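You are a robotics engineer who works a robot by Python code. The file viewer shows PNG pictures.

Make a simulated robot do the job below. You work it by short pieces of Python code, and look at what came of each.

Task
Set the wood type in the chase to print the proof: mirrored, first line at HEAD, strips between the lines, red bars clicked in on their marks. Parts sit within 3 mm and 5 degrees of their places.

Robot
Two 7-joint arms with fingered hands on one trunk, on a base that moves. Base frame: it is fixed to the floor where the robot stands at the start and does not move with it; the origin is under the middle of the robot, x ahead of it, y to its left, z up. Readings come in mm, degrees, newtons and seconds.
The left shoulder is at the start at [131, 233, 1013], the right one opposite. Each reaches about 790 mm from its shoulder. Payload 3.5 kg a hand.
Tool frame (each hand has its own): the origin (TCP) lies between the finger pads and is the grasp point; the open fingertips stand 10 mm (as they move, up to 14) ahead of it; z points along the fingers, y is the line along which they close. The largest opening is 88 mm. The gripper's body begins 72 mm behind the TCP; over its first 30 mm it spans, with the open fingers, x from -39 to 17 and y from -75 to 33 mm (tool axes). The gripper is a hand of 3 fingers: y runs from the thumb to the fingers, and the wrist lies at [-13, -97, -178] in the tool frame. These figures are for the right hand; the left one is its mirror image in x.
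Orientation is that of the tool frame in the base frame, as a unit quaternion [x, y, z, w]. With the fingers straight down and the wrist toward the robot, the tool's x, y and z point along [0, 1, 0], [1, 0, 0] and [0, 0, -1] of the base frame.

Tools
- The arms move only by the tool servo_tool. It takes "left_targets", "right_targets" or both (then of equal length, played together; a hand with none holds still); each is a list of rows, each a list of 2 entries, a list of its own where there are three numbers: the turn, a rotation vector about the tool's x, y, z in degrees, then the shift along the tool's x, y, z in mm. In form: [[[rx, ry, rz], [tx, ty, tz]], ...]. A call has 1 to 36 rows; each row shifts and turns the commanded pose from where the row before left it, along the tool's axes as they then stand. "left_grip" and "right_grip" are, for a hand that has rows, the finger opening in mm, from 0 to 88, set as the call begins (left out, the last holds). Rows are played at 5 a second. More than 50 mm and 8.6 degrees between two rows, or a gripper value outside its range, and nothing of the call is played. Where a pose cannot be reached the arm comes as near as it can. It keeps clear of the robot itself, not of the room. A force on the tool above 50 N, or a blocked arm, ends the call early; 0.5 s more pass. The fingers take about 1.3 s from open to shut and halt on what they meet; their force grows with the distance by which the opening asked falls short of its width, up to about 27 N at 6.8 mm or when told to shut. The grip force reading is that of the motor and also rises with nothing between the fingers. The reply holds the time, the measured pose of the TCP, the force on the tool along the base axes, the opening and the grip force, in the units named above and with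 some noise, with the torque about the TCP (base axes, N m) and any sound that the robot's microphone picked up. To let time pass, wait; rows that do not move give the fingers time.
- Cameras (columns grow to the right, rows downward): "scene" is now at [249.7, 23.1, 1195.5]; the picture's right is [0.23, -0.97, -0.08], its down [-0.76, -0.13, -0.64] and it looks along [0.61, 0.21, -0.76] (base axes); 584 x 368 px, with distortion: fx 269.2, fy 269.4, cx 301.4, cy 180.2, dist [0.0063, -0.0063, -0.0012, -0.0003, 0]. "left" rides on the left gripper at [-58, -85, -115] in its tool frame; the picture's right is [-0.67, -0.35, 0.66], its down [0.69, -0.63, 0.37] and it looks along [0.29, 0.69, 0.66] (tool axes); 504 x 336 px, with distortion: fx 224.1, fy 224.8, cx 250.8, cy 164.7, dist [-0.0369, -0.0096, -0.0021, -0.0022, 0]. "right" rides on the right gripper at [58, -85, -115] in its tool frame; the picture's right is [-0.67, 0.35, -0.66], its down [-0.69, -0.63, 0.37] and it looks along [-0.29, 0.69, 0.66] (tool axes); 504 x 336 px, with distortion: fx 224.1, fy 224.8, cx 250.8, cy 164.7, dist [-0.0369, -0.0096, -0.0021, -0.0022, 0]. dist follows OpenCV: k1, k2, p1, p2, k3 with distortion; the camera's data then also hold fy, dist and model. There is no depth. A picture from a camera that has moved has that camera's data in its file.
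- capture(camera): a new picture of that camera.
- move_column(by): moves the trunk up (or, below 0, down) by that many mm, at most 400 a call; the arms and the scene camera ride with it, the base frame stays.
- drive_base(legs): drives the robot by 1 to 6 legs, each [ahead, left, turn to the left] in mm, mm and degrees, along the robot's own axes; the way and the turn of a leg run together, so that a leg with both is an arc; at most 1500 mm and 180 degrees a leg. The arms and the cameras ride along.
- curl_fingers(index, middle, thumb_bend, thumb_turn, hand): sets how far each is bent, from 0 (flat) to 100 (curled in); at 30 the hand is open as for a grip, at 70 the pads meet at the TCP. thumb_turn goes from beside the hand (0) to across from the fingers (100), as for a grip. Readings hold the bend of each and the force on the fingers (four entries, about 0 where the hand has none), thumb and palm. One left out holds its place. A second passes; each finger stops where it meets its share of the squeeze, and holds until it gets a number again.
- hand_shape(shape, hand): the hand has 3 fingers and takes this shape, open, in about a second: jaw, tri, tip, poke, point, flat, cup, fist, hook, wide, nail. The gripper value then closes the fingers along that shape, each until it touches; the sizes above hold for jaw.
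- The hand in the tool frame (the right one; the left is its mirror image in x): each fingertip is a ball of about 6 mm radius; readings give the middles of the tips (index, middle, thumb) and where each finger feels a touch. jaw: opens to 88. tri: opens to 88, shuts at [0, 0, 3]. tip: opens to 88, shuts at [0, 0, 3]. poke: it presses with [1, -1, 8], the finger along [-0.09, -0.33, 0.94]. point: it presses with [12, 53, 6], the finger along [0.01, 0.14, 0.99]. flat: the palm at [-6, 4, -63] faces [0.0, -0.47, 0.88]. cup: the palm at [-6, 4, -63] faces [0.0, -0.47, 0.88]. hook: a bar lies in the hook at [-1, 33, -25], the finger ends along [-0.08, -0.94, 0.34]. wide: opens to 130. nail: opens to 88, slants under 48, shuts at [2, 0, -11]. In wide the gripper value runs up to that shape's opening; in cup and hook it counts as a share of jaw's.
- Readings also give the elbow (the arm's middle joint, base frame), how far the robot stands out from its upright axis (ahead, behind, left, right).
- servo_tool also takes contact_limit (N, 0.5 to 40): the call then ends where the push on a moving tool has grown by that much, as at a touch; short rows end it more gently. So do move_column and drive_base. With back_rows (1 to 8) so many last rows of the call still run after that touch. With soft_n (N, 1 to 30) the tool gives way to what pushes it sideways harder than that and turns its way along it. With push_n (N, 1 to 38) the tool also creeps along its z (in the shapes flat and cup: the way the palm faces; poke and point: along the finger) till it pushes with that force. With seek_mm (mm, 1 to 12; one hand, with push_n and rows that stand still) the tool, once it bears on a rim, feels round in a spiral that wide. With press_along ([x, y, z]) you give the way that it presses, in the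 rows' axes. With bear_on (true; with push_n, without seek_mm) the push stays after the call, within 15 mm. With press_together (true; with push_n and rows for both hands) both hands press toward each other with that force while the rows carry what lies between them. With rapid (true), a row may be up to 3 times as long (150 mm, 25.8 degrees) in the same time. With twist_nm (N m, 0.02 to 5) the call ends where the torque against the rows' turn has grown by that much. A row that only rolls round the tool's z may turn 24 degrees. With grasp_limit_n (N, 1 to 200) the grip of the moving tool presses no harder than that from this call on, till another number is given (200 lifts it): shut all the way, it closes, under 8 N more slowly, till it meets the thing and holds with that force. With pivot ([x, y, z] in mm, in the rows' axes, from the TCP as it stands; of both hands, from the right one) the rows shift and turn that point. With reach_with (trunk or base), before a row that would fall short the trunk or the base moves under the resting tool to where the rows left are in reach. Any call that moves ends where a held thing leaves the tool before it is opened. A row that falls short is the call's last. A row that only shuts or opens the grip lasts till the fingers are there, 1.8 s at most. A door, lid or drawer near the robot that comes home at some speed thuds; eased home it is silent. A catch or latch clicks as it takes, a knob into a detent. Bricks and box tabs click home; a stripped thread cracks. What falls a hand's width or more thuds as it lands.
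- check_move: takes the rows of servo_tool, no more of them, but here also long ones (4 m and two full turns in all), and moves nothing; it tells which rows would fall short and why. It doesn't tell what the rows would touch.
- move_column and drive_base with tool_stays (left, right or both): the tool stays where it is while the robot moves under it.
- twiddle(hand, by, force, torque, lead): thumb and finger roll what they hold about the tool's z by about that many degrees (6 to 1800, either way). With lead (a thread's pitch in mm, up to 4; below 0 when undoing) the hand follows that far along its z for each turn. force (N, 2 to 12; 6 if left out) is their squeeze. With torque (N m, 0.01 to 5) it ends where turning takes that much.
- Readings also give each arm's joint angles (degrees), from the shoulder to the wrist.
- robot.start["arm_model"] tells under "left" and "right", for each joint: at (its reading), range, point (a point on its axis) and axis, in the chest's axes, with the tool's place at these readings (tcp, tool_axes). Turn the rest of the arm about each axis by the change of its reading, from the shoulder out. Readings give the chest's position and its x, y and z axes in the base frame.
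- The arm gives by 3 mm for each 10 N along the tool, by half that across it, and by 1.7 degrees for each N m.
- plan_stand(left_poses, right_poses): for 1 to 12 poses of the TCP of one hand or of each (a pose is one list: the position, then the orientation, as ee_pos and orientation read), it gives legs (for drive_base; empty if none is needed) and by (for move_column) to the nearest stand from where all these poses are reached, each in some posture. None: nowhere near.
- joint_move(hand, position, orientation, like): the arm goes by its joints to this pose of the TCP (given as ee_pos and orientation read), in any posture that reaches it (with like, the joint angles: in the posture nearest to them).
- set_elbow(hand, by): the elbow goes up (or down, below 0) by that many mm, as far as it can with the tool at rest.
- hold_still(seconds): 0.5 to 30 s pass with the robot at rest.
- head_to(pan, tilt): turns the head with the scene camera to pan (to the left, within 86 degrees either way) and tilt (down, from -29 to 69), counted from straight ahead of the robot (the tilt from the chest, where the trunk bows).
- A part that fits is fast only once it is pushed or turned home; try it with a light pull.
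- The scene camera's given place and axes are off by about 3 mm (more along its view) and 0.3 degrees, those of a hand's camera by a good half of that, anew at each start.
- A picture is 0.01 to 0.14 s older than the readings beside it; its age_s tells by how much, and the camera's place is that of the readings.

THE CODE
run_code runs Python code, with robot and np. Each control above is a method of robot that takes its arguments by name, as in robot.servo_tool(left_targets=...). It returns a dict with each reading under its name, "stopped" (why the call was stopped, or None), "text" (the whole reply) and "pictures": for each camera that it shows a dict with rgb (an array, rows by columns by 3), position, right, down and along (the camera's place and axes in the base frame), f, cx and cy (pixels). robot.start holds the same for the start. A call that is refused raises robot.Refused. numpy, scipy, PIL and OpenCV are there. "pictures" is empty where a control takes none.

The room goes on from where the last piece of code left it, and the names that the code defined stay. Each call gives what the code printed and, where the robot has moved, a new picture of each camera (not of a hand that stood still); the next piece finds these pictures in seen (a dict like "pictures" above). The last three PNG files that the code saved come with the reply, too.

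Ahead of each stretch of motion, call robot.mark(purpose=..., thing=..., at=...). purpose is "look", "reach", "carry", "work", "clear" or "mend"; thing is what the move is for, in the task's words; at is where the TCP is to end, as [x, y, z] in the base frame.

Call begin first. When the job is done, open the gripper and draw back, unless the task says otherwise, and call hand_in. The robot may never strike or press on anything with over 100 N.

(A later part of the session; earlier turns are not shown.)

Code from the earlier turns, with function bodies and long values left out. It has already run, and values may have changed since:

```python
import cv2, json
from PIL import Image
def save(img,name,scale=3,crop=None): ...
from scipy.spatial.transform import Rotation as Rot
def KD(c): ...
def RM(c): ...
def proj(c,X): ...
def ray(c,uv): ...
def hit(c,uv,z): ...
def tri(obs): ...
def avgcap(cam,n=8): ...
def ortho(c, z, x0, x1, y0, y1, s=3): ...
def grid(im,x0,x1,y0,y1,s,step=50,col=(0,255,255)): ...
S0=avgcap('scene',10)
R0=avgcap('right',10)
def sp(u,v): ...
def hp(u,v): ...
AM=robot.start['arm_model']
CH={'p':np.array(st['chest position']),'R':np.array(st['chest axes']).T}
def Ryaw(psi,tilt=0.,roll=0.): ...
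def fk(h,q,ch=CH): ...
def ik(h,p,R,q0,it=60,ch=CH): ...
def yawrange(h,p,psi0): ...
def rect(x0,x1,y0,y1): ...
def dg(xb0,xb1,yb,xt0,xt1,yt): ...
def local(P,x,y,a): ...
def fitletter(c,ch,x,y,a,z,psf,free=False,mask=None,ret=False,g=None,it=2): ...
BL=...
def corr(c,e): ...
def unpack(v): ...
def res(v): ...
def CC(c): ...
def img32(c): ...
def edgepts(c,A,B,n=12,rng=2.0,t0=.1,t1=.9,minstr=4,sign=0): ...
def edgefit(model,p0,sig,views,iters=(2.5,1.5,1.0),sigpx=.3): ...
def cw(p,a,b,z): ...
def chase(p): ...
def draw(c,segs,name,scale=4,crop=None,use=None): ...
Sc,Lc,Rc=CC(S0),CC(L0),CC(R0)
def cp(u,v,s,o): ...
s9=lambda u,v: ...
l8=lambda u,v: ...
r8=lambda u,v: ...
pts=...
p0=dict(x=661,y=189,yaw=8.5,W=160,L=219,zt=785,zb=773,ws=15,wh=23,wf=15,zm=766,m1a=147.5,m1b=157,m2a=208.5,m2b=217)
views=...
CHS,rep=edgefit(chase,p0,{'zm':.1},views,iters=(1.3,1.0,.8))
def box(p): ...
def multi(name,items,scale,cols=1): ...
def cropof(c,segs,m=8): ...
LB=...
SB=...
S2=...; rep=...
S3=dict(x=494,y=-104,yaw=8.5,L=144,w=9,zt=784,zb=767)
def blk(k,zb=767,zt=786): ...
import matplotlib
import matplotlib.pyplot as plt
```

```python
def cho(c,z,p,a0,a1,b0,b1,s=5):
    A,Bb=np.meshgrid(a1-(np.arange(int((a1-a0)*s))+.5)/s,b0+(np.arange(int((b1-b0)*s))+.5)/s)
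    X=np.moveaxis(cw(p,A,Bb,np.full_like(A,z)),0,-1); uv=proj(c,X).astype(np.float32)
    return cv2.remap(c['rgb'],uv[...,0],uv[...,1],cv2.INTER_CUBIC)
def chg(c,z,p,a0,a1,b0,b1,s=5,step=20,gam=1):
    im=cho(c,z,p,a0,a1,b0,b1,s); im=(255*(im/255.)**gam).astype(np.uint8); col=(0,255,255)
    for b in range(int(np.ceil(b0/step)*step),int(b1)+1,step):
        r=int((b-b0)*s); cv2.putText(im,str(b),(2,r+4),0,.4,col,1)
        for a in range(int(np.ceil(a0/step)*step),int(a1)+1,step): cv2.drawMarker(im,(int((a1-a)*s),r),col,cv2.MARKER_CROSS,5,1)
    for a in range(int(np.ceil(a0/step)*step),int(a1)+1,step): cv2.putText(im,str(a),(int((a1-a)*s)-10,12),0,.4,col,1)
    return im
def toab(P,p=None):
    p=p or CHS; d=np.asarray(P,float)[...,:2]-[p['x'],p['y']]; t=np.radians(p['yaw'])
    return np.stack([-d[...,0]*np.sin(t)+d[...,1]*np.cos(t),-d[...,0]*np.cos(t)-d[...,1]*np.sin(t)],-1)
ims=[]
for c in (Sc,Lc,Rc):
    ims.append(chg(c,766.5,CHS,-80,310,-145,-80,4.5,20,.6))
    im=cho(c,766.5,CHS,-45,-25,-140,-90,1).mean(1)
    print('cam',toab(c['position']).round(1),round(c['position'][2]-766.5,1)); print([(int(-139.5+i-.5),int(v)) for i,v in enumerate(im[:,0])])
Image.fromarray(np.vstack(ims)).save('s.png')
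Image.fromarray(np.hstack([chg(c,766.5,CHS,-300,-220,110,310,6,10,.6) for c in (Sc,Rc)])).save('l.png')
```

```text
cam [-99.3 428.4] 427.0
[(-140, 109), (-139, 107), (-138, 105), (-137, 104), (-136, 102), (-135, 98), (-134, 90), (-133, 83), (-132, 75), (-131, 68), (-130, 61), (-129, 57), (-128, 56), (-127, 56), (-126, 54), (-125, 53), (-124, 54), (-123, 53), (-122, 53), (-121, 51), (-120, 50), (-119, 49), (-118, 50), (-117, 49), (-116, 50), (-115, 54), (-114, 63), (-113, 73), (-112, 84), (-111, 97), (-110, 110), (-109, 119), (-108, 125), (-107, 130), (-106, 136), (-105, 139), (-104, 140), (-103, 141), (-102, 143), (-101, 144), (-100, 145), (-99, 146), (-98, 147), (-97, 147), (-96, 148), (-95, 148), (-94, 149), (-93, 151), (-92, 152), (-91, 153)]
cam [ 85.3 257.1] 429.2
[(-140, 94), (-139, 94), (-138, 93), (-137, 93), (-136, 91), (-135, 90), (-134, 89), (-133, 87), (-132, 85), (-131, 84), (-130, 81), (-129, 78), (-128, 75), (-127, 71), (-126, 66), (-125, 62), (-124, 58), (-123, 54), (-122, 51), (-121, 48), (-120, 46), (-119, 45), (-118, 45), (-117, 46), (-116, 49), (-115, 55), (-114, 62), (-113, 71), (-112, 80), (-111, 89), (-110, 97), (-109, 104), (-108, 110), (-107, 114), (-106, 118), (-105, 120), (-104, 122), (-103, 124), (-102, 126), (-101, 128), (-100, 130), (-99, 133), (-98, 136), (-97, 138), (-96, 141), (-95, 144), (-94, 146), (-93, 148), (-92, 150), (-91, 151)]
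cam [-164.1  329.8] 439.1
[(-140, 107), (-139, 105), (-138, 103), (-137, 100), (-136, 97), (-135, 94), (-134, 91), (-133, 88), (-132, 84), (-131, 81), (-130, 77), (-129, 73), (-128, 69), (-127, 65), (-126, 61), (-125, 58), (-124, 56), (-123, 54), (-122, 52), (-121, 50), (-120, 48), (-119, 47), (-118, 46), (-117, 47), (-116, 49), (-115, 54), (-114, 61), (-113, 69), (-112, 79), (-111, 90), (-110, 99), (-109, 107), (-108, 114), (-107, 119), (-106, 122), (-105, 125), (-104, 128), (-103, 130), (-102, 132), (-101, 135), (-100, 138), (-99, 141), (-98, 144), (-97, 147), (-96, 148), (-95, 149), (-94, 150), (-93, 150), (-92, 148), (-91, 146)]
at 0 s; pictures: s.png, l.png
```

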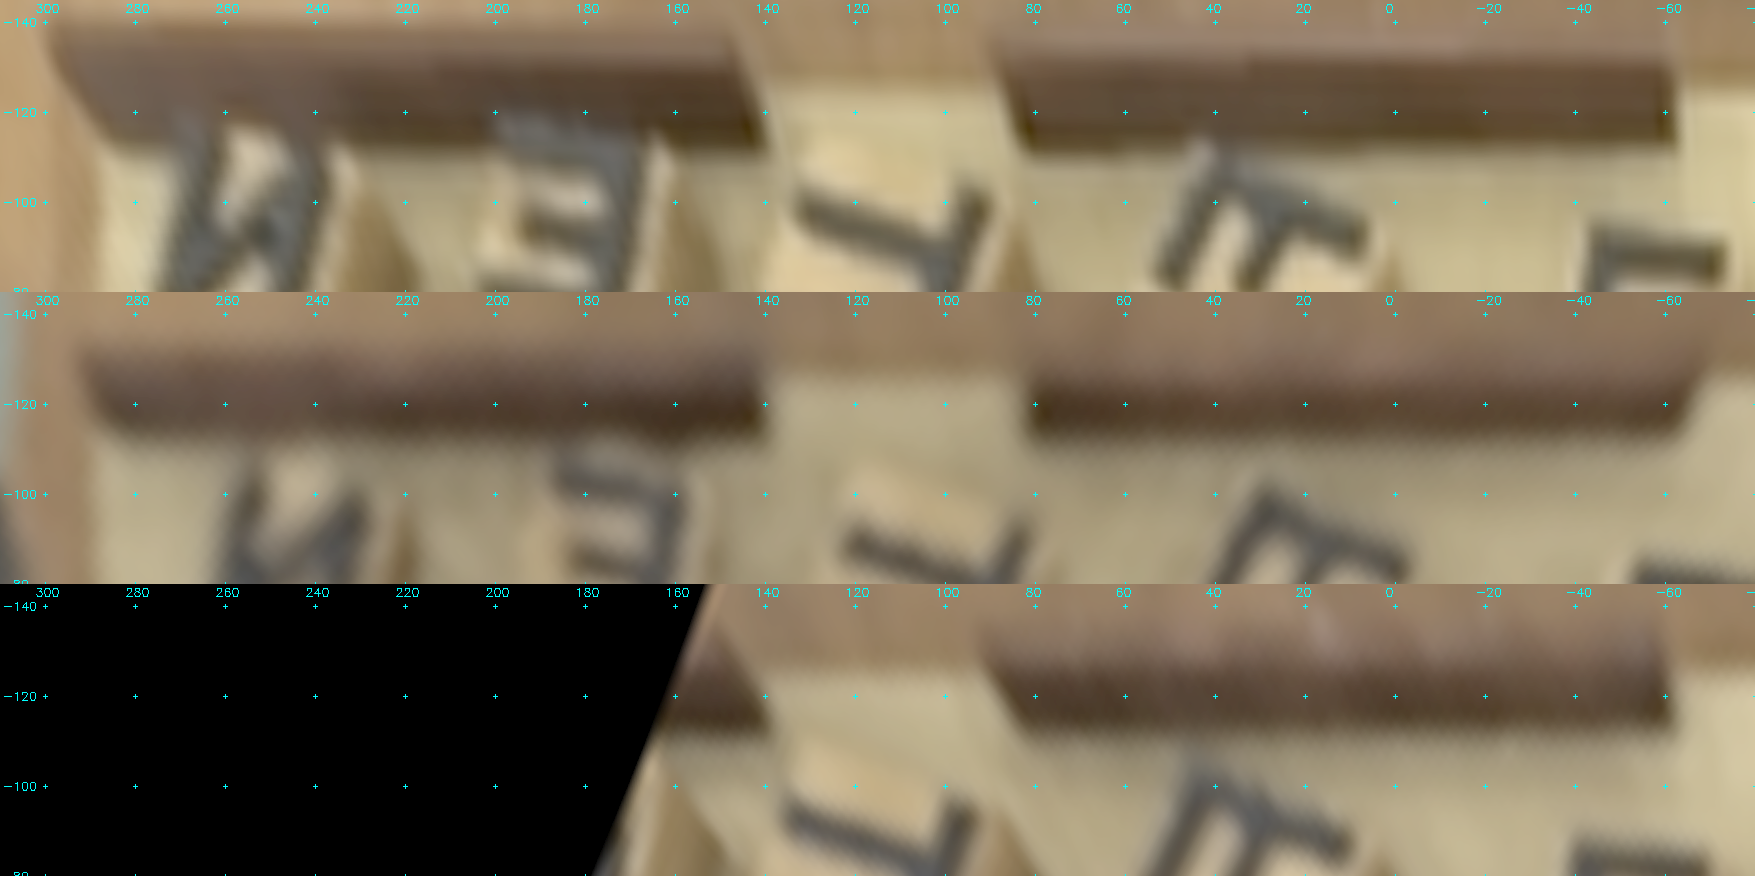

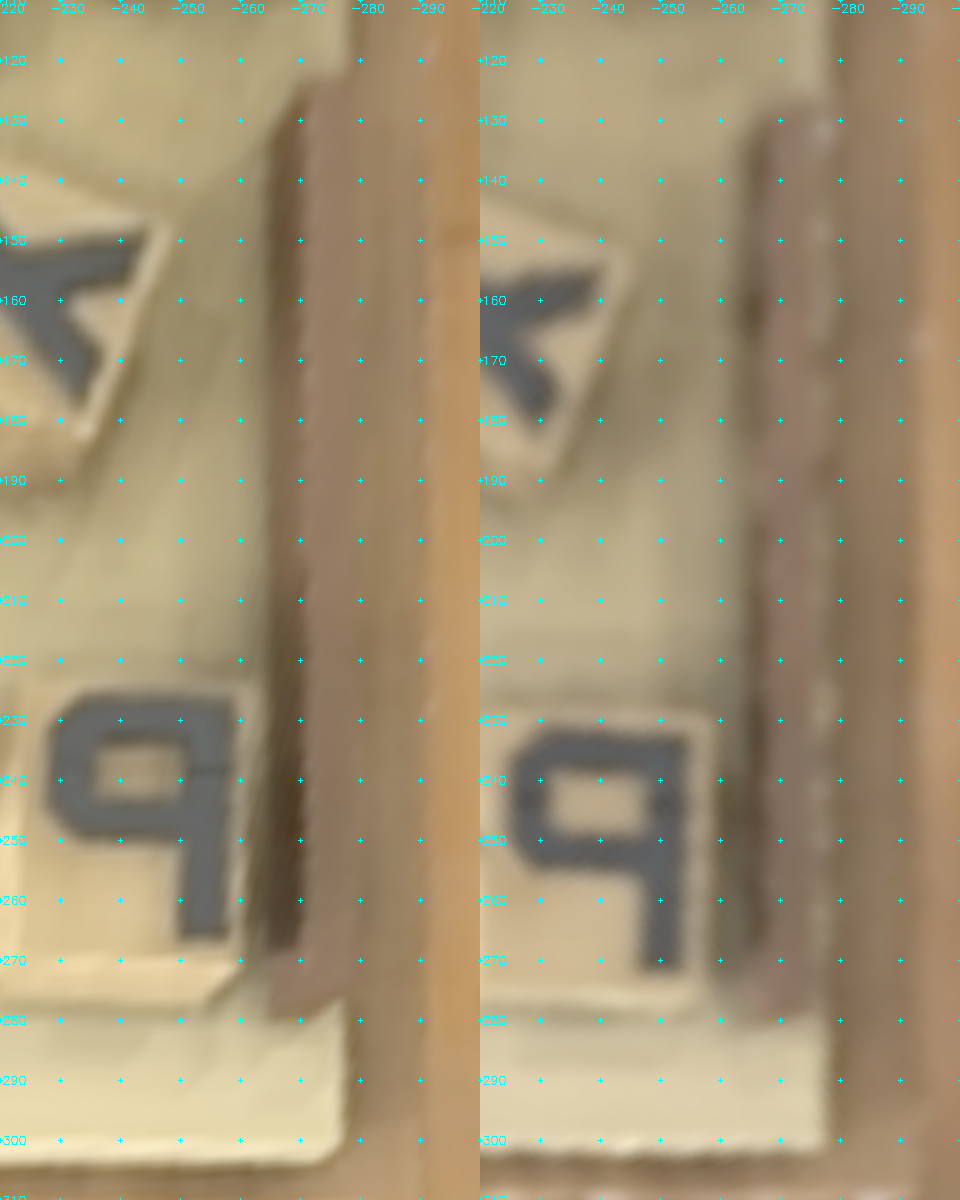

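```python
def pose(r,h): return np.array(r[h+'_ee_pos'],float),Rot.from_quat(r[h+'_orientation']).as_matrix()
def rows_of(p,R,seq):
    out=[]
    for p2,R2 in seq:
        out.append([np.degrees(Rot.from_matrix(R.T@R2).as_rotvec()).round(4).tolist(),(R.T@(np.array(p2)-p)).round(4).tolist()]); p,R=np.array(p2,float),R2
    return out
def chk(h,wps,r=None,shift=(0,0,0)):
    r=r or LAST; p,R=pose(r,h); seq=[]; psi=np.degrees(np.arctan2(R[1,1],R[0,1])); pp=p
    for w in wps:
        q=np.array(w[:3],float)-shift; n=int(abs(w[3]-psi)//100)+1
        for i in range(1,n+1): seq.append((pp+(q-pp)*i/n,Ryaw(psi+(w[3]-psi)*i/n,*w[4:])))
        pp=q; psi=w[3]
    return robot.check_move(**{h+'_targets':rows_of(p,R,seq)})
LAST=robot.start
r=chk('left',[(751,-49,830,-103.4),(751,-49,785,-103.4)]); print(r)
r=chk('left',[(712,298,830,-101),(712,298,785,-101)]); print(r['text'])
r=chk('left',[(717,136,785,1),(470,240,830,-171.5),(470,240,793,-171.5)]); print(r['text'])
r=chk('right',[(751,-49,830,76.6),(751,-49,785,76.6)]); print(r['text'])
q=lambda a:Rot.from_matrix(Ryaw(a)).as_quat().tolist()
print(robot.plan_stand(left_poses=[[751,-49,785]+q(-103.4),[712,298,785]+q(-101),[738,15,785]+q(-67.5),[721,76,785]+q(-91.6),[633,435,785]+q(79.7),[462,280,793]+q(8.5),[478,180,793]+q(8.5)]))
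```

```text
{'stopped': None, 'text': 'left hand would fall short: row 2, 3 (row 2: the arm is stretched; short by 88.0 mm and 18.0 degrees; no clear posture reaches the last pose from here; it does with the base 200.0 mm ahead and 0.0 to the left; with reach_with the robot looks for a place from which the rows are in reach)\nleft fingertips at the last pose, as now bent (base frame): [[734.0, -96.0, 786.0], [748.0, -100.0, 785.0], [762.0, -1.0, 787.0]]', 'left hand would fall short': 'row 2, 3 (row 2: the arm is stretched; short by 88.0 mm and 18.0 degrees; no clear posture reaches the last pose from here; it does with the base 200.0 mm ahead and 0.0 to the left; with reach_with the robot looks for a place from which the rows are in reach)', 'left fingertips at the last pose, as now bent (base frame)': [[734.0, -96.0, 786.0], [748.0, -100.0, 785.0], [762.0, -1.0, 787.0]], 'pictures': {}}
left hand would fall short: row 2, 3 (row 2: the arm is stretched; short by 37.0 mm and 10.0 degrees; the last pose is in reach with the trunk moved by -100.0 mm; with reach_with the robot looks for a place from which the rows are in reach)
left fingertips at the last pose, as now bent (base frame): [[697.0, 250.0, 786.0], [710.0, 246.0, 785.0], [721.0, 346.0, 787.0]]
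left hand would fall short: row 3, 4 (row 3: joint 5 at its end (1 is at the shoulder); short by 53.0 mm and 33.0 degrees; another posture of the arm reaches the last pose; with reach_with the robot looks for a place from which the rows are in reach)
left fingertips at the last pose, as now bent (base frame): [[420.0, 237.0, 794.0], [421.0, 223.0, 793.0], [519.0, 246.0, 795.0]]
right hand would fall short: row 1, 2 (row 1: joint 7 at its end (1 is at the shoulder); short by 186.0 mm and 35.0 degrees; the last pose is in reach with the trunk moved by -50.0 mm; with reach_with the robot looks for a place from which the rows are in reach)
right fingertips at the last pose, as now bent (base frame): [[757.0, -1.0, 786.0], [771.0, -3.0, 785.0], [739.0, -98.0, 786.0]]
{'stopped': None, 'text': 'legs: [[450.0, -375.0, 0.0], [0.0, 0.0, 15.0]]\nby: -100.0', 'legs': [[450.0, -375.0, 0.0], [0.0, 0.0, 15.0]], 'by': -100.0, 'pictures': {}}
at 0 s; pictures: scene
```

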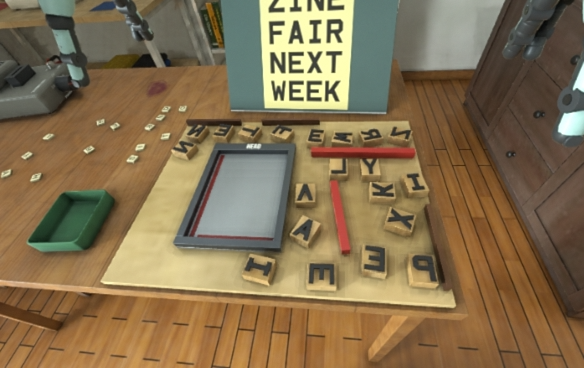

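```python
import time,re
def short(r):
    t=r['text'].split('\n')[0]; t=t.replace('; with reach_with the robot looks for a place from which the rows are in reach','')
    return t
for x in range(760,960,20):
    print(x,short(chk('left',[(x,233,785,0)])))
for x in range(480,330,-20):
    print(x,short(chk('left',[(x,260,793,8.5)])))
def rod(a,th):
    K=np.array([[0,-a[2],a[1]],[a[2],0,-a[0]],[-a[1],a[0],0]])
    return np.eye(3)+np.sin(th)[:,None,None]*K+(1-np.cos(th))[:,None,None]*(K@K)
def fkv(h,q):
    m=AM[h]; N=len(q); R=np.tile(np.eye(3),(N,1,1)); t=np.zeros((N,3)); pts=[]; axs=[]
    for i in range(7):
        a=np.array(m['axis'][i]); a=a/np.linalg.norm(a); p=np.array(m['point'][i])
        pts.append(R@p+t); axs.append(R@a); Ri=rod(a,np.radians(q[:,i]-m['at'][i]))
        t=np.einsum('nij,nj->ni',R,p-Ri@p)+t; R=R@Ri
    return R@np.array(m['tcp'])+t,R@np.array(m['tool_axes']).T,np.stack(pts,1),np.stack(axs,1)
SEED={'left':np.array([75,60,-47,95,76,-78,62.]),'right':np.array([112,40,-95,95,-135,62,-122.])}
def ikv(h,P,Rr,ch=CH,q0=None,it=80):
    P=(P-ch['p'])@ch['R']; Rr=ch['R'].T@Rr
    N=len(P); q=np.tile(SEED[h],(N,1)) if q0 is None else q0.copy(); rg=np.array(AM[h]['range'])+[3,-3]; mid=rg.mean(1); hw=(rg[:,1]-rg[:,0])/2
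    for k in range(it):
        p,R,pts,ax=fkv(h,q)
        e=np.c_[P-p,200*Rot.from_matrix(Rr@R.transpose(0,2,1)).as_rotvec()]
        J=np.concatenate([np.cross(ax,p[:,None]-pts),200*ax],2).transpose(0,2,1)
        s=(q-mid)/hw; w=np.clip(1.02-np.abs(s)**8,.02,1)
        Jw=J*w[:,None,:]; Jp=Jw.transpose(0,2,1)@np.linalg.inv(Jw@J.transpose(0,2,1)+(200 if k<it-20 else 20)*np.eye(6))
        g=-s**7*(.08 if k<it-10 else 0)
        dq=np.einsum('nij,nj->ni',Jp,e-np.einsum('nij,nj->ni',J,g))+g
        dq*=np.minimum(1,.12/(np.abs(dq).max(1,keepdims=True)+1e-9))
        q=np.clip(q+np.degrees(dq),rg[:,0],rg[:,1])
    marg=np.minimum(q-rg[:,0],rg[:,1]-q).min(1)+3
    return q,np.linalg.norm(e,axis=1),marg
```

```text
760 every row is in reach
780 every row is in reach
800 every row is in reach
820 left hand would fall short: row 1 (row 1: the arm is stretched; short by 3.0 mm and 0.0 degrees; the last pose is in reach with the trunk moved by -100.0 mm)
840 left hand would fall short: row 1 (row 1: the arm is stretched; short by 28.0 mm and 0.0 degrees; the last pose is in reach with the trunk moved by -50.0 mm)
860 left hand would fall short: row 1 (row 1: the arm is stretched; short by 54.0 mm and 0.0 degrees; the last pose is in reach with the trunk moved by -100.0 mm)
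880 left hand would fall short: row 1 (row 1: the arm is stretched; short by 77.0 mm and 0.0 degrees; no clear posture reaches the last pose from here; it does with the base 200.0 mm ahead and 0.0 to the left)
900 left hand would fall short: row 1 (row 1: the arm is stretched; short by 101.0 mm and 0.0 degrees; no clear posture reaches the last pose from here; it does with the base 200.0 mm ahead and 0.0 to the left)
920 left hand would fall short: row 1 (row 1: the arm is stretched; short by 124.0 mm and 0.0 degrees; no clear posture reaches the last pose from here; it does with the base 200.0 mm ahead and 0.0 to the left)
940 left hand would fall short: row 1 (row 1: the arm is stretched; short by 147.0 mm and 0.0 degrees; no clear posture reaches the last pose from here; it does with the base 200.0 mm ahead and 0.0 to the left)
480 every row is in reach
460 every row is in reach
440 left hand would fall short: row 1 (row 1: joint 4 at its end (1 is at the shoulder); short by 78.0 mm and 2.0 degrees; another posture of the arm reaches the last pose)
420 left hand would fall short: row 1 (row 1: joint 4 at its end (1 is at the shoulder); short by 106.0 mm and 3.0 degrees; the last pose is in reach with the trunk moved by 50.0 mm)
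400 left hand would fall short: row 1 (row 1: joint 4 at its end (1 is at the shoulder); short by 95.0 mm and 2.0 degrees; the last pose is in reach with the trunk moved by 50.0 mm)
380 left hand would fall short: row 1 (row 1: joint 4 at its end (1 is at the shoulder); short by 117.0 mm and 3.0 degrees; the last pose is in reach with the trunk moved by 50.0 mm)
360 left hand would fall short: row 1 (row 1: joint 4 at its end (1 is at the shoulder); short by 155.0 mm and 5.0 degrees; the last pose is in reach with the trunk moved by 100.0 mm)
340 left hand would fall short: row 1 (row 1: joint 4 at its end (1 is at the shoulder); short by 171.0 mm and 5.0 degrees; the last pose is in reach with the trunk moved by 150.0 mm)
at 0 s; pictures: scene
```

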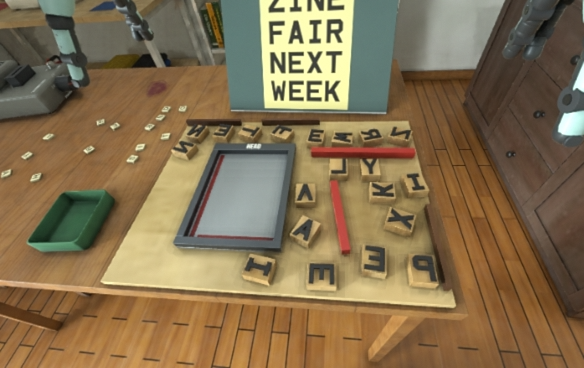

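```python
def chest(dx,dy,dth,dz):
    bow=-dz*.09 if dz<150 else -13.5
    Ry=Rot.from_euler('y',bow,degrees=True).as_matrix(); Rz=Rot.from_euler('z',dth,degrees=True).as_matrix()
    p=CH['p']+[bow*6.2,0,dz]
    return {'p':Rz@p+[dx,dy,0],'R':Rz@Ry@CH['R']}
def slot(i,j,off=0): return cw(CHS,18.3+36.5*j,22+54*i+off,793)
OPT=[]
def add(nm,pick,psi,place,psi2,tag):
    for h in('left','right'): OPT.append((nm,h,tag,np.array([*pick[:2],786.]),psi,place,psi2))
slots={'Z':[(0,0)],'I1':[(0,1),(1,2)],'I2':[(0,1),(1,2)],'N1':[(0,2),(2,0)],'N2':[(0,2),(2,0)],'F':[(1,0)],'A':[(1,1)],'R':[(1,3)],'X':[(2,2)],'T':[(2,3)],'W':[(3,0)],'K':[(3,3)]}
for e in('E1','E2','E3','E4'): slots[e]=[(0,3),(2,1),(3,1)]
wrap=lambda a:(a+180)%360-180
for k,sl in slots.items():
    ups=[BL[k][2]]+([BL[k][2]+180] if k[0] in 'ZINX' else [])
    for s in sl:
        for u in ups:
            for g in (0,90,-90,180):
                add(k,BL[k],wrap(u+g),slot(*s,12 if g%180==0 else 0),wrap(8.5+g),(s,g))
for g in(90,-90):
    add('S3',cw(CHS,-269.5,207,0),8.5+g,cw(CHS,72,66,790),8.5,0); add('SB',[521,55],16.9+g,cw(CHS,72,213,795),8.5,0); add('LB',[687,29],7.7,cw(CHS,154,110,795),8.5+g,0)
add('S1',cw(CHS,212,-117,0),8.5,cw(CHS,72,120,790),8.5,0); add('S2',cw(CHS,10,-117,0),8.5,cw(CHS,72,170,790),8.5,0)
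def evalstand(ch):
    res={}
    for h in('left','right'):
        O=[o for o in OPT if o[1]==h]
        P=np.array([o[3] for o in O]+[o[5] for o in O]); Rr=np.array([Ryaw(o[4]) for o in O]+[Ryaw(o[6]) for o in O])
        q,e,m=ikv(h,P,Rr,ch); ok=(e<1.5)&(q[:,3]>14)
        for i,o in enumerate(O): res[id(o)]=(ok[i],ok[i+len(O)])
    return res
def report(dx,dy,dth,dzs=(0,),v=True):
    rs=[evalstand(chest(dx,dy,dth,dz)) for dz in dzs]; out={}
    for o in OPT:
        a=[dz for dz,r in zip(dzs,rs) if r[id(o)][0]]; b=[dz for dz,r in zip(dzs,rs) if r[id(o)][1]]
        out.setdefault(o[0],[])
        if a and b: out[o[0]].append((o[1][0],o[2],int(round(o[4])),int(round(o[6])))+((a,b) if len(dzs)>1 else ()))
    return out
t0=time.time()
for dx,dy,dth,dz in [(0,0,0,0),(0,0,0,-100),(50,0,0,0),(80,0,0,0),(50,-60,0,0),(80,-60,0,0),(80,-60,8.5,0),(50,60,0,0),(80,60,0,0),(80,120,0,0),(100,120,0,50),(120,0,0,100),(120,-60,0,100),(120,60,0,100),(120,120,0,100)]:
    o=report(dx,dy,dth,(dz,))
    print((dx,dy,dth,dz),'none:',[k for k,v in o.items() if not v],'only width:',[k for k,v in o.items() if v and v[0][1] and all(x[1][1]%180 for x in v)],round(time.time()-t0))
```

```text
(0, 0, 0, 0) none: ['R', 'T', 'W', 'E2'] only width: ['Z'] 1
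(0, 0, 0, -100) none: ['W', 'E3', 'S2'] only width: ['Z', 'E2'] 2
(50, 0, 0, 0) none: ['T', 'W', 'S2'] only width: ['Z', 'E2'] 3
(80, 0, 0, 0) none: ['T', 'S1', 'S2'] only width: ['Z'] 4
(50, -60, 0, 0) none: ['T', 'W', 'K', 'S2'] only width: ['Z', 'E2', 'E3'] 5
(80, -60, 0, 0) none: ['T', 'K', 'S2'] only width: ['Z', 'I2'] 6
(80, -60, 8.5, 0) none: ['T', 'W', 'S2'] only width: ['Z', 'E2'] 7
(50, 60, 0, 0) none: ['T', 'S2'] only width: [] 7
(80, 60, 0, 0) none: ['T', 'S1', 'S2'] only width: [] 8
(80, 120, 0, 0) none: ['T'] only width: [] 9
(100, 120, 0, 50) none: [] only width: [] 10
(120, 0, 0, 100) none: ['W'] only width: ['K'] 12
(120, -60, 0, 100) none: ['SB'] only width: ['Z'] 12
(120, 60, 0, 100) none: [] only width: [] 13
(120, 120, 0, 100) none: [] only width: [] 14
at 0 s; pictures: none, as the robot has not moved
```

```python
print('leg foot',hit(Sc,[(372,361),(384,357)],0).round(0),'leg top',hit(Sc,[(392,315),(420,318)],700).round(0))
print('table edge',hit(Sc,[(0,285),(200,298),(466,316)],762).round(0))
for z in (200,300,400): print('dark thing',z,hit(Rc,[(0,305),(35,333)],z).round(0))
print('left leg?',hit(Sc,[(60,325)],0).round(0),hit(Sc,[(0,305)],300).round(0))
best=[]
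for dx in(50,70,90,110):
  for dy in(60,100,140,180):
    for dth in(-10,0,8.5):
        o=report(dx,dy,dth)
        no=[k for k,v in o.items() if not v]; ow=[k for k,v in o.items() if v and v[0][1] and all(x[1][1]%180 for x in v)]
        if len(no)<=1: print((dx,dy,dth),no,ow)
for s in [(80,120,0,0),(100,120,0,50)]:
    print(s)
    for k,v in report(*s[:3],(s[3],)).items(): print('  ',k,[x for x in v if not x[1] or x[1][1]%180==0] or v)
save(R0['rgb'],'r.png',4,(0,200,250,336)); save(S0['rgb'],'s.png',2.6,(0,250,584,368))
```

```text
leg foot [[ 417. -103.    0.]
 [ 439. -145.    0.]] leg top [[392. -55. 700.]
 [397. -99. 700.]]
table edge [[ 279.  608.  762.]
 [ 336.  246.  762.]
 [ 395. -145.  762.]]
dark thing 200 [[ 248.   17.  200.]
 [ 238. -112.  200.]]
dark thing 300 [[ 259.   13.  300.]
 [ 250. -104.  300.]]
dark thing 400 [[271.   9. 400.]
 [262. -95. 400.]]
left leg? [[ 250. 1188.    0.]] [[ 252. 1164.  300.]]
(50, 60, 8.5) ['T'] []
(50, 100, 8.5) ['T'] []
(50, 140, 0) ['T'] []
(50, 140, 8.5) ['T'] ['F']
(50, 180, -10) ['S2'] ['Z', 'W']
(50, 180, 0) [] []
(50, 180, 8.5) ['T'] ['F']
(70, 60, 8.5) [] []
(70, 100, 0) ['T'] []
(70, 100, 8.5) [] []
(70, 140, 0) ['T'] []
(70, 140, 8.5) [] []
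(70, 180, -10) ['S1'] []
(70, 180, 0) [] []
(70, 180, 8.5) [] ['F']
(90, 60, 8.5) ['T'] []
(90, 100, 8.5) ['T'] []
(90, 140, -10) ['S1'] []
(90, 140, 0) [] []
(90, 140, 8.5) ['T'] []
(90, 180, -10) ['S1'] []
(90, 180, 0) [] []
(90, 180, 8.5) [] []
(110, 60, 0) ['S1'] []
(110, 60, 8.5) ['T'] []
(110, 100, 0) ['S1'] []
(110, 100, 8.5) ['T'] []
(110, 140, 0) ['S1'] []
(110, 140, 8.5) [] []
(110, 180, 0) [] []
(110, 180, 8.5) ['SB'] ['W']
(80, 120, 0, 0)
   Z [('r', ((0, 0), 0), -103, 8), ('r', ((0, 0), 0), 77, 8)]
   I1 [('l', ((0, 1), 0), 17, 8), ('r', ((0, 1), 0), 17, 8), ('l', ((1, 2), 0), 17, 8), ('r', ((1, 2), 0), 17, 8)]
   I2 [('r', ((0, 1), 0), 88, 8), ('r', ((0, 1), 0), -92, 8), ('r', ((1, 2), 0), 88, 8), ('r', ((1, 2), 0), -92, 8)]
   N1 [('l', ((0, 2), 0), -100, 8), ('l', ((0, 2), 0), 80, 8), ('l', ((2, 0), 0), -100, 8), ('l', ((2, 0), 180), 80, -172), ('l', ((2, 0), 0), 80, 8), ('l', ((2, 0), 180), -100, -172)]
   N2 [('l', ((0, 2), 0), -5, 8), ('l', ((2, 0), 0), -5, 8), ('l', ((2, 0), 180), -5, -172)]
   F [('l', ((1, 0), 0), 74, 8)]
   A [('l', ((1, 1), 0), -18, 8), ('r', ((1, 1), 0), -18, 8), ('r', ((1, 1), 180), 162, -172)]
   R [('l', ((1, 3), 0), -68, 8), ('r', ((1, 3), 0), -68, 8)]
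   X [('r', ((2, 2), 0), -103, 8), ('l', ((2, 2), 180), -103, -172), ('r', ((2, 2), 180), -103, -172)]
   T []
   W [('r', ((3, 0), 0), -92, 8), ('r', ((3, 0), 180), 88, -172)]
   K [('r', ((3, 3), 0), -85, 8)]
   E1 [('l', ((0, 3), 0), -1, 8)]
   E2 [('l', ((2, 1), 180), 1, -172), ('r', ((2, 1), 180), 1, -172), ('l', ((3, 1), 180), 1, -172), ('r', ((3, 1), 180), 1, -172)]
   E3 [('l', ((2, 1), 180), -80, -172), ('r', ((2, 1), 180), -80, -172), ('l', ((3, 1), 180), -80, -172), ('r', ((3, 1), 180), -80, -172)]
   E4 [('l', ((0, 3), 0), 2, 8), ('l', ((2, 1), 180), -178, -172), ('l', ((3, 1), 180), -178, -172)]
   S3 [('l', 0, -82, 8), ('r', 0, -82, 8)]
   SB [('r', 0, 107, 8), ('r', 0, -73, 8)]
   LB [('l', 0, 8, -82)]
   S1 [('l', 0, 8, 8)]
   S2 [('r', 0, 8, 8)]
(100, 120, 0, 50)
   Z [('r', ((0, 0), 0), 77, 8)]
   I1 [('l', ((0, 1), 0), 17, 8), ('r', ((0, 1), 0), 17, 8), ('l', ((0, 1), 180), 17, -172), ('l', ((1, 2), 0), 17, 8), ('r', ((1, 2), 0), 17, 8), ('l', ((1, 2), 180), 17, -172)]
   I2 [('r', ((0, 1), 0), 88, 8), ('l', ((0, 1), 180), -92, -172), ('l', ((0, 1), 0), -92, 8), ('r', ((0, 1), 0), -92, 8), ('r', ((1, 2), 0), 88, 8), ('l', ((1, 2), 180), -92, -172), ('l', ((1, 2), 0), -92, 8), ('r', ((1, 2), 0), -92, 8)]
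   N1 [('l', ((0, 2), 0), -100, 8), ('l', ((0, 2), 0), 80, 8), ('l', ((2, 0), 0), -100, 8), ('l', ((2, 0), 180), 80, -172), ('l', ((2, 0), 0), 80, 8), ('l', ((2, 0), 180), -100, -172)]
   N2 [('l', ((0, 2), 0), -5, 8), ('l', ((2, 0), 0), -5, 8), ('l', ((2, 0), 180), -5, -172)]
   F [('l', ((1, 0), 0), 74, 8), ('l', ((1, 0), 180), -106, -172)]
   A [('l', ((1, 1), 0), -18, 8), ('r', ((1, 1), 0), -18, 8)]
   R [('l', ((1, 3), 0), -68, 8), ('r', ((1, 3), 0), -68, 8)]
   X [('l', ((2, 2), 0), -103, 8), ('r', ((2, 2), 0), -103, 8), ('l', ((2, 2), 180), -103, -172), ('r', ((2, 2), 180), -103, -172)]
   T [('l', ((2, 3), 180), 79, -172)]
   W [('r', ((3, 0), 180), 88, -172)]
   K [('r', ((3, 3), 0), -85, 8), ('r', ((3, 3), 180), 95, -172)]
   E1 [('l', ((0, 3), 0), -1, 8), ('l', ((2, 1), 0), -1, 8)]
   E2 [('l', ((2, 1), 180), 1, -172), ('r', ((2, 1), 180), 1, -172), ('l', ((3, 1), 180), 1, -172), ('r', ((3, 1), 180), 1, -172)]
   E3 [('r', ((0, 3), 0), 100, 8), ('r', ((2, 1), 0), 100, 8), ('l', ((2, 1), 180), -80, -172), ('r', ((2, 1), 180), -80, -172), ('r', ((3, 1), 0), 100, 8), ('l', ((3, 1), 180), -80, -172), ('r', ((3, 1), 180), -80, -172)]
   E4 [('l', ((0, 3), 0), 2, 8), ('l', ((2, 1), 0), 2, 8), ('l', ((2, 1), 180), -178, -172), ('l', ((3, 1), 180), -178, -172)]
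   S3 [('l', 0, -82, 8), ('r', 0, -82, 8)]
   SB [('r', 0, 107, 8), ('r', 0, -73, 8)]
   LB [('l', 0, 8, -82)]
   S1 [('l', 0, 8, 8)]
   S2 [('r', 0, 8, 8)]
at 0 s; pictures: r.png, s.png
```

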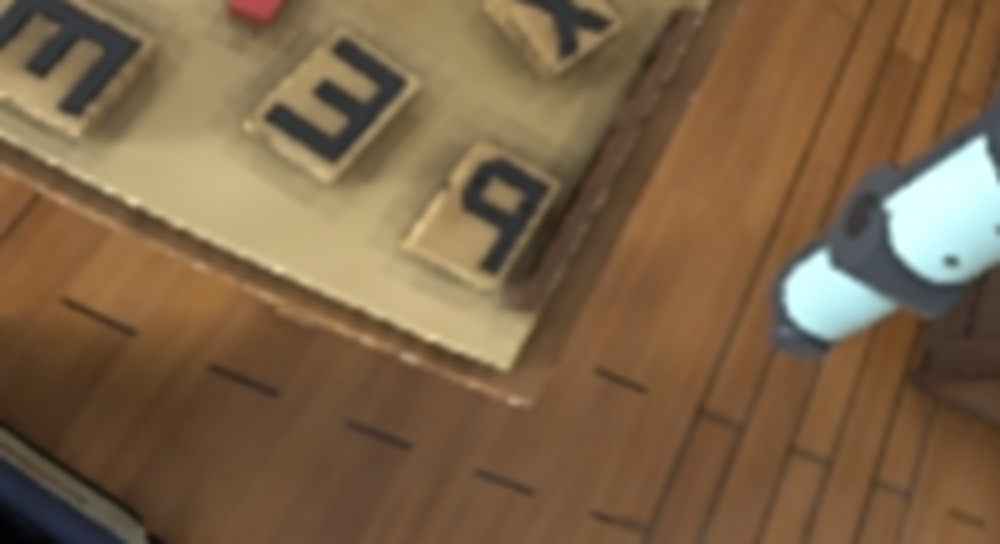

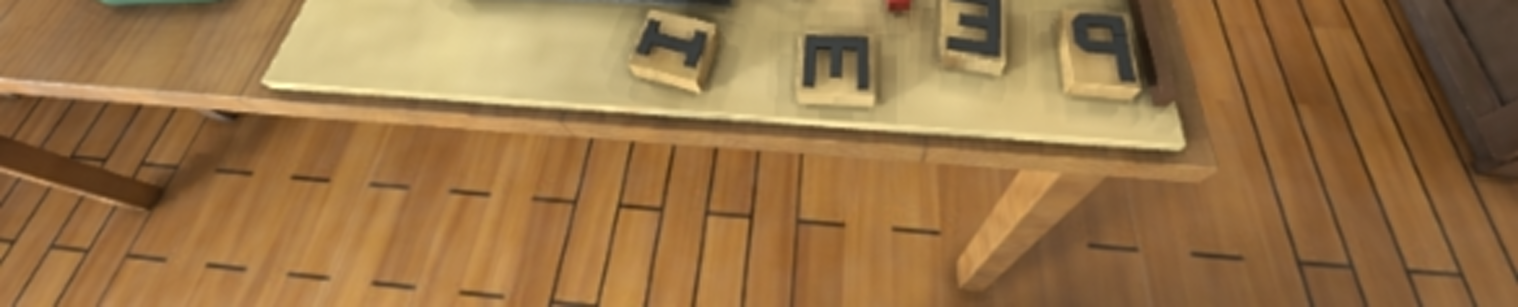

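```python
def xf(stand,w):
    dx,dy,dth=stand[:3]; t=np.radians(dth); x,y=w[0]-dx-6.1,w[1]-dy
    return (6.1+x*np.cos(t)+y*np.sin(t),-x*np.sin(t)+y*np.cos(t),w[2],w[3]-dth)+tuple(w[4:])
def tryopt(stand,h,pk,psi,pl,psi2):
    w=[(pk[0],pk[1],840,psi),(pk[0],pk[1],786,psi),(pk[0],pk[1],830,psi),(pl[0],pl[1],830,psi2),(pl[0],pl[1],793,psi2)]
    t=short(chk(h,[xf(stand,q) for q in w]))
    if t.startswith('every'): return 'ok'
    m=re.search(r'row ([\d, ]+) \(row \d+: (.*?)(\(1 is.*?\))?; short by ([\d.]+) mm and ([\d.]+)',t)
    return f"[{m.group(1).replace(' ','')}:{m.group(2).strip()[:14]} {m.group(4)[:-2]}/{m.group(5)[:-2]}]" if m else t
sl=lambda i,j:slot(i,j,12)
CAND={'Z':[('right',BL['Z'],76.6,sl(0,0),8.5),('right',BL['Z'],-103.4,sl(0,0),8.5),('right',BL['Z'],-13.4,sl(0,0),-81.5),('left',BL['Z'],-13.4,sl(0,0),-81.5)],
'I1':[('right',BL['I1'],17.5,sl(0,1),8.5),('left',BL['I1'],17.5,sl(0,1),8.5)],
'N1':[('left',BL['N1'],79.7,sl(0,2),8.5),('left',BL['N1'],79.7,sl(2,0),8.5)],
'N2':[('left',BL['N2'],-5.5,sl(2,0),8.5)],'E1':[('left',BL['E1'],-1,sl(0,3),8.5)],
'F':[('left',BL['F'],73.5,sl(1,0),8.5),('left',BL['F'],-16.5,sl(1,0),-81.5)],'A':[('left',BL['A'],-17.6,sl(1,1),8.5),('right',BL['A'],-17.6,sl(1,1),8.5)],
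'I2':[('right',BL['I2'],88,sl(1,2),8.5),('right',BL['I2'],-92,sl(1,2),8.5),('left',BL['I2'],-92,sl(1,2),8.5)],
'R':[('left',BL['R'],-67.5,sl(1,3),8.5),('right',BL['R'],-67.5,sl(1,3),8.5)],
'X':[('right',BL['X'],-102.7,sl(2,2),8.5),('left',BL['X'],-102.7,sl(2,2),8.5)],
'T':[('left',BL['T'],-101.2,sl(2,3),8.5),('left',BL['T'],78.8,sl(2,3),-171.5),('left',BL['T'],-11.2,sl(2,3),98.5)],
'W':[('right',BL['W'],-91.6,sl(3,0),8.5),('left',BL['W'],-91.6,sl(3,0),8.5)],
'K':[('right',BL['K'],-84.6,sl(3,3),8.5),('left',BL['K'],-84.6,sl(3,3),8.5)],
'E2':[('left',BL['E2'],1,sl(2,1),-171.5),('right',BL['E2'],1,sl(3,1),-171.5),('left',BL['E2'],91,sl(2,1),-81.5),('left',BL['E2'],-89,sl(2,1),98.5)],
'E3':[('right',BL['E3'],99.8,sl(3,1),8.5),('right',BL['E3'],-80.2,sl(3,1),-171.5),('right',BL['E3'],9.8,sl(3,1),-81.5),('left',BL['E3'],-80.2,sl(3,1),-171.5)],
'E4':[('right',BL['E4'],2.2,sl(3,2),8.5),('left',BL['E4'],2.2,sl(3,2),8.5)],
'S3':[('right',cw(CHS,-269.5,207,0),-81.5,cw(CHS,72,180,0),8.5),('left',cw(CHS,-269.5,207,0),-81.5,cw(CHS,72,180,0),8.5)],
'S1':[('left',cw(CHS,212,-117,0),8.5,cw(CHS,72,125,0),8.5)],'S2':[('left',cw(CHS,10,-117,0),8.5,cw(CHS,72,70,0),8.5)],
'SB':[('right',[521,55],-73,cw(CHS,72,213,0),8.5),('left',[521,55],-73,cw(CHS,72,213,0),8.5)],'LB':[('left',[687,29],7.7,cw(CHS,154,110,0),-81.5),('right',[687,29],7.7,cw(CHS,154,110,0),-81.5)]}
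def survey(stand):
    print('STAND',stand)
    for k,os_ in CAND.items(): print('  ',k,' '.join(f"{o[0][0]}{o[2]:.0f}>{o[4]:.0f}:{tryopt(stand,*o)}" for o in os_))
t0=time.time(); survey((70,120,0)); print(time.time()-t0); survey((0,0,0))
```

```text
STAND (70, 120, 0)
   Z r77>8:[1,2,3,4:joint 7 at its 172/37] r-103>8:ok r-13>-82:[4:the arm would  20/5] l-13>-82:[2,3:the arm would  26/0]
   I1 r18>8:ok l18>8:[1,2,3,4:the arm would  193/6]
   N1 l80>8:ok l80>8:ok
   N2 l-6>8:ok
   E1 l-1>8:ok
   F l74>8:ok l-16>-82:ok
   A l-18>8:ok r-18>8:ok
   I2 r88>8:ok r-92>8:ok l-92>8:[1,4:joint 4, 6 at  103/25]
   R l-68>8:ok r-68>8:ok
   X r-103>8:ok l-103>8:ok
   T l-101>8:[6,7:joint 4 at its 22/11] l79>-172:[6:joint 5 at its 18/22] l-11>98:[5,6:joint 3, 7 at  39/20]
   W r-92>8:ok l-92>8:[6:joint 4, 7 at  8/0]
   K r-85>8:ok l-85>8:[4,5:joint 4 at its 99/27]
   E2 l1>-172:[5:joint 5 at its 14/11] r1>-172:ok l91>-82:[1,2,3:the arm would  24/6] l-89>98:[5,6:the arm would  14/12]
   E3 r100>8:[1,2,3:joint 4, 7 at  67/25] r-80>-172:[1,2,3:the arm would  206/60] r10>-82:[1,2,3,4:joint 4 at its 119/4] l-80>-172:ok
   E4 r2>8:[1,2,3,4:joint 4 at its 118/1] l2>8:[4,5:joint 4, 7 at  80/2]
   S3 r-82>8:ok l-82>8:[1,2,4,5:the arm would  117/17]
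   S1 l8>8:ok
   S2 l8>8:ok
   SB r-73>8:ok l-73>8:[4,5:joint 4 at its 73/31]
   LB l8>-82:ok r8>-82:[4,5:the arm would  111/29]
13.08199691772461
STAND (0, 0, 0)
   Z r77>8:[1,2,3,4:joint 7 at its 184/36] r-103>8:[2,3,4,5,6:the arm is str 88/23] r-13>-82:[4,5:the arm is str 175/43] l-13>-82:ok
   I1 r18>8:[4,5:the arm would  34/1] l18>8:ok
   N1 l80>8:ok l80>8:ok
   N2 l-6>8:ok
   E1 l-1>8:ok
   F l74>8:ok l-16>-82:ok
   A l-18>8:ok r-18>8:[4:the arm would  17/3]
   I2 r88>8:[4,5:the arm would  59/24] r-92>8:[1,2,3,4,5,6:the arm would  106/28] l-92>8:ok
   R l-68>8:[1,2,3:the arm is str 5/1] r-68>8:[1,2,3,4,5:the arm is str 58/9]
   X r-103>8:[6,7:the arm would  75/27] l-103>8:ok
   T l-101>8:[2,3,4,5:the arm is str 37/10] l79>-172:[6,7:joint 5 at its 40/48] l-11>98:[5,6:the arm would  7/3]
   W r-92>8:[1,2,3,4:the arm would  121/27] l-92>8:[1,2,3:the arm is str 17/4]
   K r-85>8:[4,5:the arm would  140/40] l-85>8:ok
   E2 l1>-172:[5,6:joint 5 at its 45/35] r1>-172:[1,2,3,4,5,6:the arm is str 20/0] l91>-82:[1,2,3:the arm is str 13/3] l-89>98:[1,2,3,5,6:the arm is str 5/1]
   E3 r100>8:[1,2,3,4:joint 7 at its 59/21] r-80>-172:[4,5:the arm would  120/69] r10>-82:[4,5:the arm would  82/48] l-80>-172:[4,5:joint 5 at its 37/22]
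   E4 r2>8:[4,5:the arm would  23/1] l2>8:ok
   S3 r-82>8:[4:the arm would  9/2] l-82>8:ok
   S1 l8>8:ok
   S2 l8>8:ok
   SB r-73>8:ok l-73>8:[4,5:joint 4, 6 at  26/11]
   LB l8>-82:ok r8>-82:[4,5:the arm would  213/57]
at 0 s; pictures: scene
```

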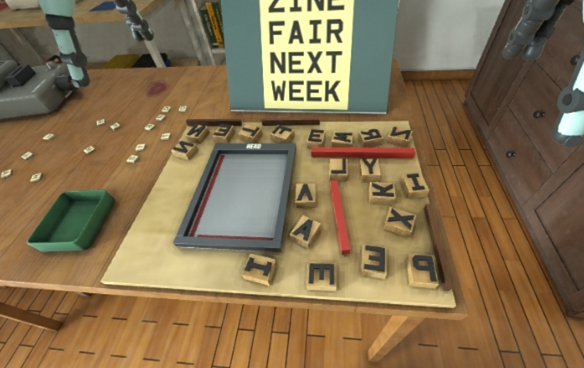

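```python
PL={'Z':('right',BL['Z'],-103.4,sl(0,0),8.5),'I1':('right',BL['I1'],17.5,sl(0,1),8.5),'N1':('left',BL['N1'],79.7,sl(0,2),8.5),'E4':('left',BL['E4'],2.2,sl(0,3),8.5),
'F':('left',BL['F'],73.5,sl(1,0),8.5),'I2':('right',BL['I2'],88,sl(1,2),8.5),'R':('right',BL['R'],-67.5,sl(1,3),8.5),'N2':('left',BL['N2'],-5.5,sl(2,0),8.5),'E1':('left',BL['E1'],-1,sl(2,1),8.5),
'T':('left',BL['T'],-101.2,sl(2,3),8.5),'W':('right',BL['W'],-91.6,sl(3,0),8.5),'E2':('right',BL['E2'],1,sl(3,1),-171.5),'E3':('left',BL['E3'],-80.2,sl(3,2),-171.5),'K':('right',BL['K'],-84.6,sl(3,3),8.5),
'S3':CAND['S3'][0],'S1':('left',cw(CHS,212,-117,0),8.5,cw(CHS,72,125,0),8.5),'SB':CAND['SB'][0],'LB':CAND['LB'][0]}
for s in [(50,120,0),(60,120,0),(50,150,0),(60,150,0),(70,150,0),(50,180,0),(70,180,0),(60,100,6),(70,120,6),(60,150,6),(70,150,-6)]:
    o={k:tryopt(s,*v) for k,v in PL.items()}
    print(s,{k:v for k,v in o.items() if v!='ok'})
```

```text
(50, 120, 0) {'Z': '[2,3,4:the arm is str 11/3]', 'W': '[1,2,3:the arm is str 10/3]', 'E3': '[4:joint 5 at its 5/3]'}
(60, 120, 0) {'Z': '[3,4:the arm is str 56/0]', 'T': '[6,7:joint 4 at its 13/6]', 'W': '[2:the arm is str 27/0]', 'E3': '[4:joint 5 at its 4/3]'}
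(50, 150, 0) {'Z': '[2,3,4:the arm is str 5/1]', 'LB': '[1,2,3,4:the arm would  107/1]'}
(60, 150, 0) {'LB': '[1,2,3,4:the arm would  114/2]'}
(70, 150, 0) {'T': '[6,7:joint 4 at its 15/7]', 'LB': '[1,2,3,4:the arm would  120/2]'}
(50, 180, 0) {'LB': '[1,2,3,4:the arm would  150/2]'}
(70, 180, 0) {'I2': '[1,2,3:joint 4, 7 at  69/21]', 'LB': '[1,2,3,4:the arm would  154/2]'}
(60, 100, 6) {'E3': '[4:joint 5 at its 14/7]', 'LB': '[1,2,3,4:the arm would  127/0]'}
(70, 120, 6) {'E3': '[4:joint 5 at its 7/3]', 'LB': '[1,2,3,4:the arm would  143/0]'}
(60, 150, 6) {'I2': '[1,2,3:joint 4, 7 at  72/21]', 'E3': '[4:joint 5 at its 5/2]', 'LB': '[1,2,3,4:the arm would  178/0]'}
(70, 150, -6) {'Z': '[1,2,3:the arm is str 11/3]', 'T': '[5,6:joint 4 at its 41/22]', 'W': '[1,2,3:the arm is str 9/2]'}
at 0 s; pictures: scene
```

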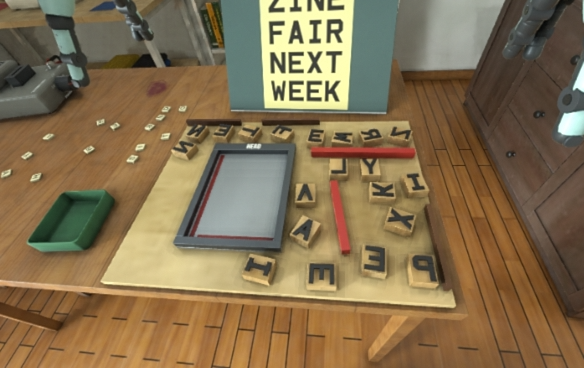

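```python
def brief(r,hs=('left','right')):
    print('t',r.get('time'),'stopped:',r['stopped'])
    for h in hs:
        if h+'_ee_pos' not in r: continue
        p,R=pose(r,h); psi=np.degrees(np.arctan2(R[1,1],R[0,1])); tl=np.degrees(Rot.from_matrix(Ryaw(psi).T@R).as_rotvec())
        print(' ',h,p,'psi %.2f'%psi,'tilt',tl[:2].round(2),'F',r[h+'_ft_force'],'gap',r[h+'_finger_gap'],'gf',r[h+'_grasp_force'],'ff',r[h+'_finger forces'],'tips',r[h+'_fingertips'],'q',r[h+'_joint angles'])
    for l in r['text'].split('\n'):
        if any(w in l.lower() for w in('sound','click','thud','short','heard','mean','touch')): print('  >>',l)
robot.mark(purpose='reach',thing='wood type Z',at=[505,70,1089])
LAST=robot.drive_base(legs=[[60,150,0]])
print(LAST['text'])
```

```text
time: 2.0
left_ee_pos: [541.2, 441.3, 1082.5]
left_orientation: [0.708, 0.706, 0.0, 0.0]
left_ft_force: [0.9, 0.3, 0.5]
left_torque: [0.01, 0.02, 0.0]
left_finger_gap: 87.7
left_grasp_force: 0.0
left_shape: jaw
left_bend: [30.0, 30.0, 30.0, 97.0]
left_finger forces: [0.0, 0.1, 0.0, 0.1, 0.0, 0.1]
left_fingertips: [[-4.6, 49.0, 1.6], [8.8, 50.3, 3.0], [-0.2, -50.1, 0.7]]
left_joint angles: [101.6, 95.4, -34.6, 116.6, 136.4, -120.7, 91.0]
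left_elbow: [300.5, 651.4, 1104.1]
right_ee_pos: [504.7, 68.9, 1088.1]
right_orientation: [0.708, 0.707, -0.002, 0.0]
right_ft_force: [-0.2, 0.0, 0.1]
right_torque: [0.01, -0.01, -0.02]
right_finger_gap: 87.7
right_grasp_force: 0.0
right_shape: jaw
right_bend: [30.0, 30.0, 30.0, 97.0]
right_finger forces: [0.1, 0.0, 0.0, 0.0, 0.0, 0.1]
right_fingertips: [[5.5, 49.4, 1.7], [-8.5, 50.0, 3.1], [0.4, -49.3, 0.5]]
right_joint angles: [144.4, 66.0, -72.7, 117.9, -120.4, 117.4, -135.0]
right_elbow: [377.8, -224.0, 1212.0]
trunk travel left (down, up): [-100.0, 355.0]
robot x, y, heading: [64.0, 151.2, -0.2]
stands out: [543.0, 256.0, 568.0, 435.0]
chest position: [132.9, 150.3, 1008.9]
chest axes: [[0.9449, -0.0021, -0.3274], [0.002, 1.0, -0.0005], [0.3274, -0.0002, 0.9449]]
head pan, tilt: [14.3, 31.5]
at 2 s; pictures: scene, right, left
```

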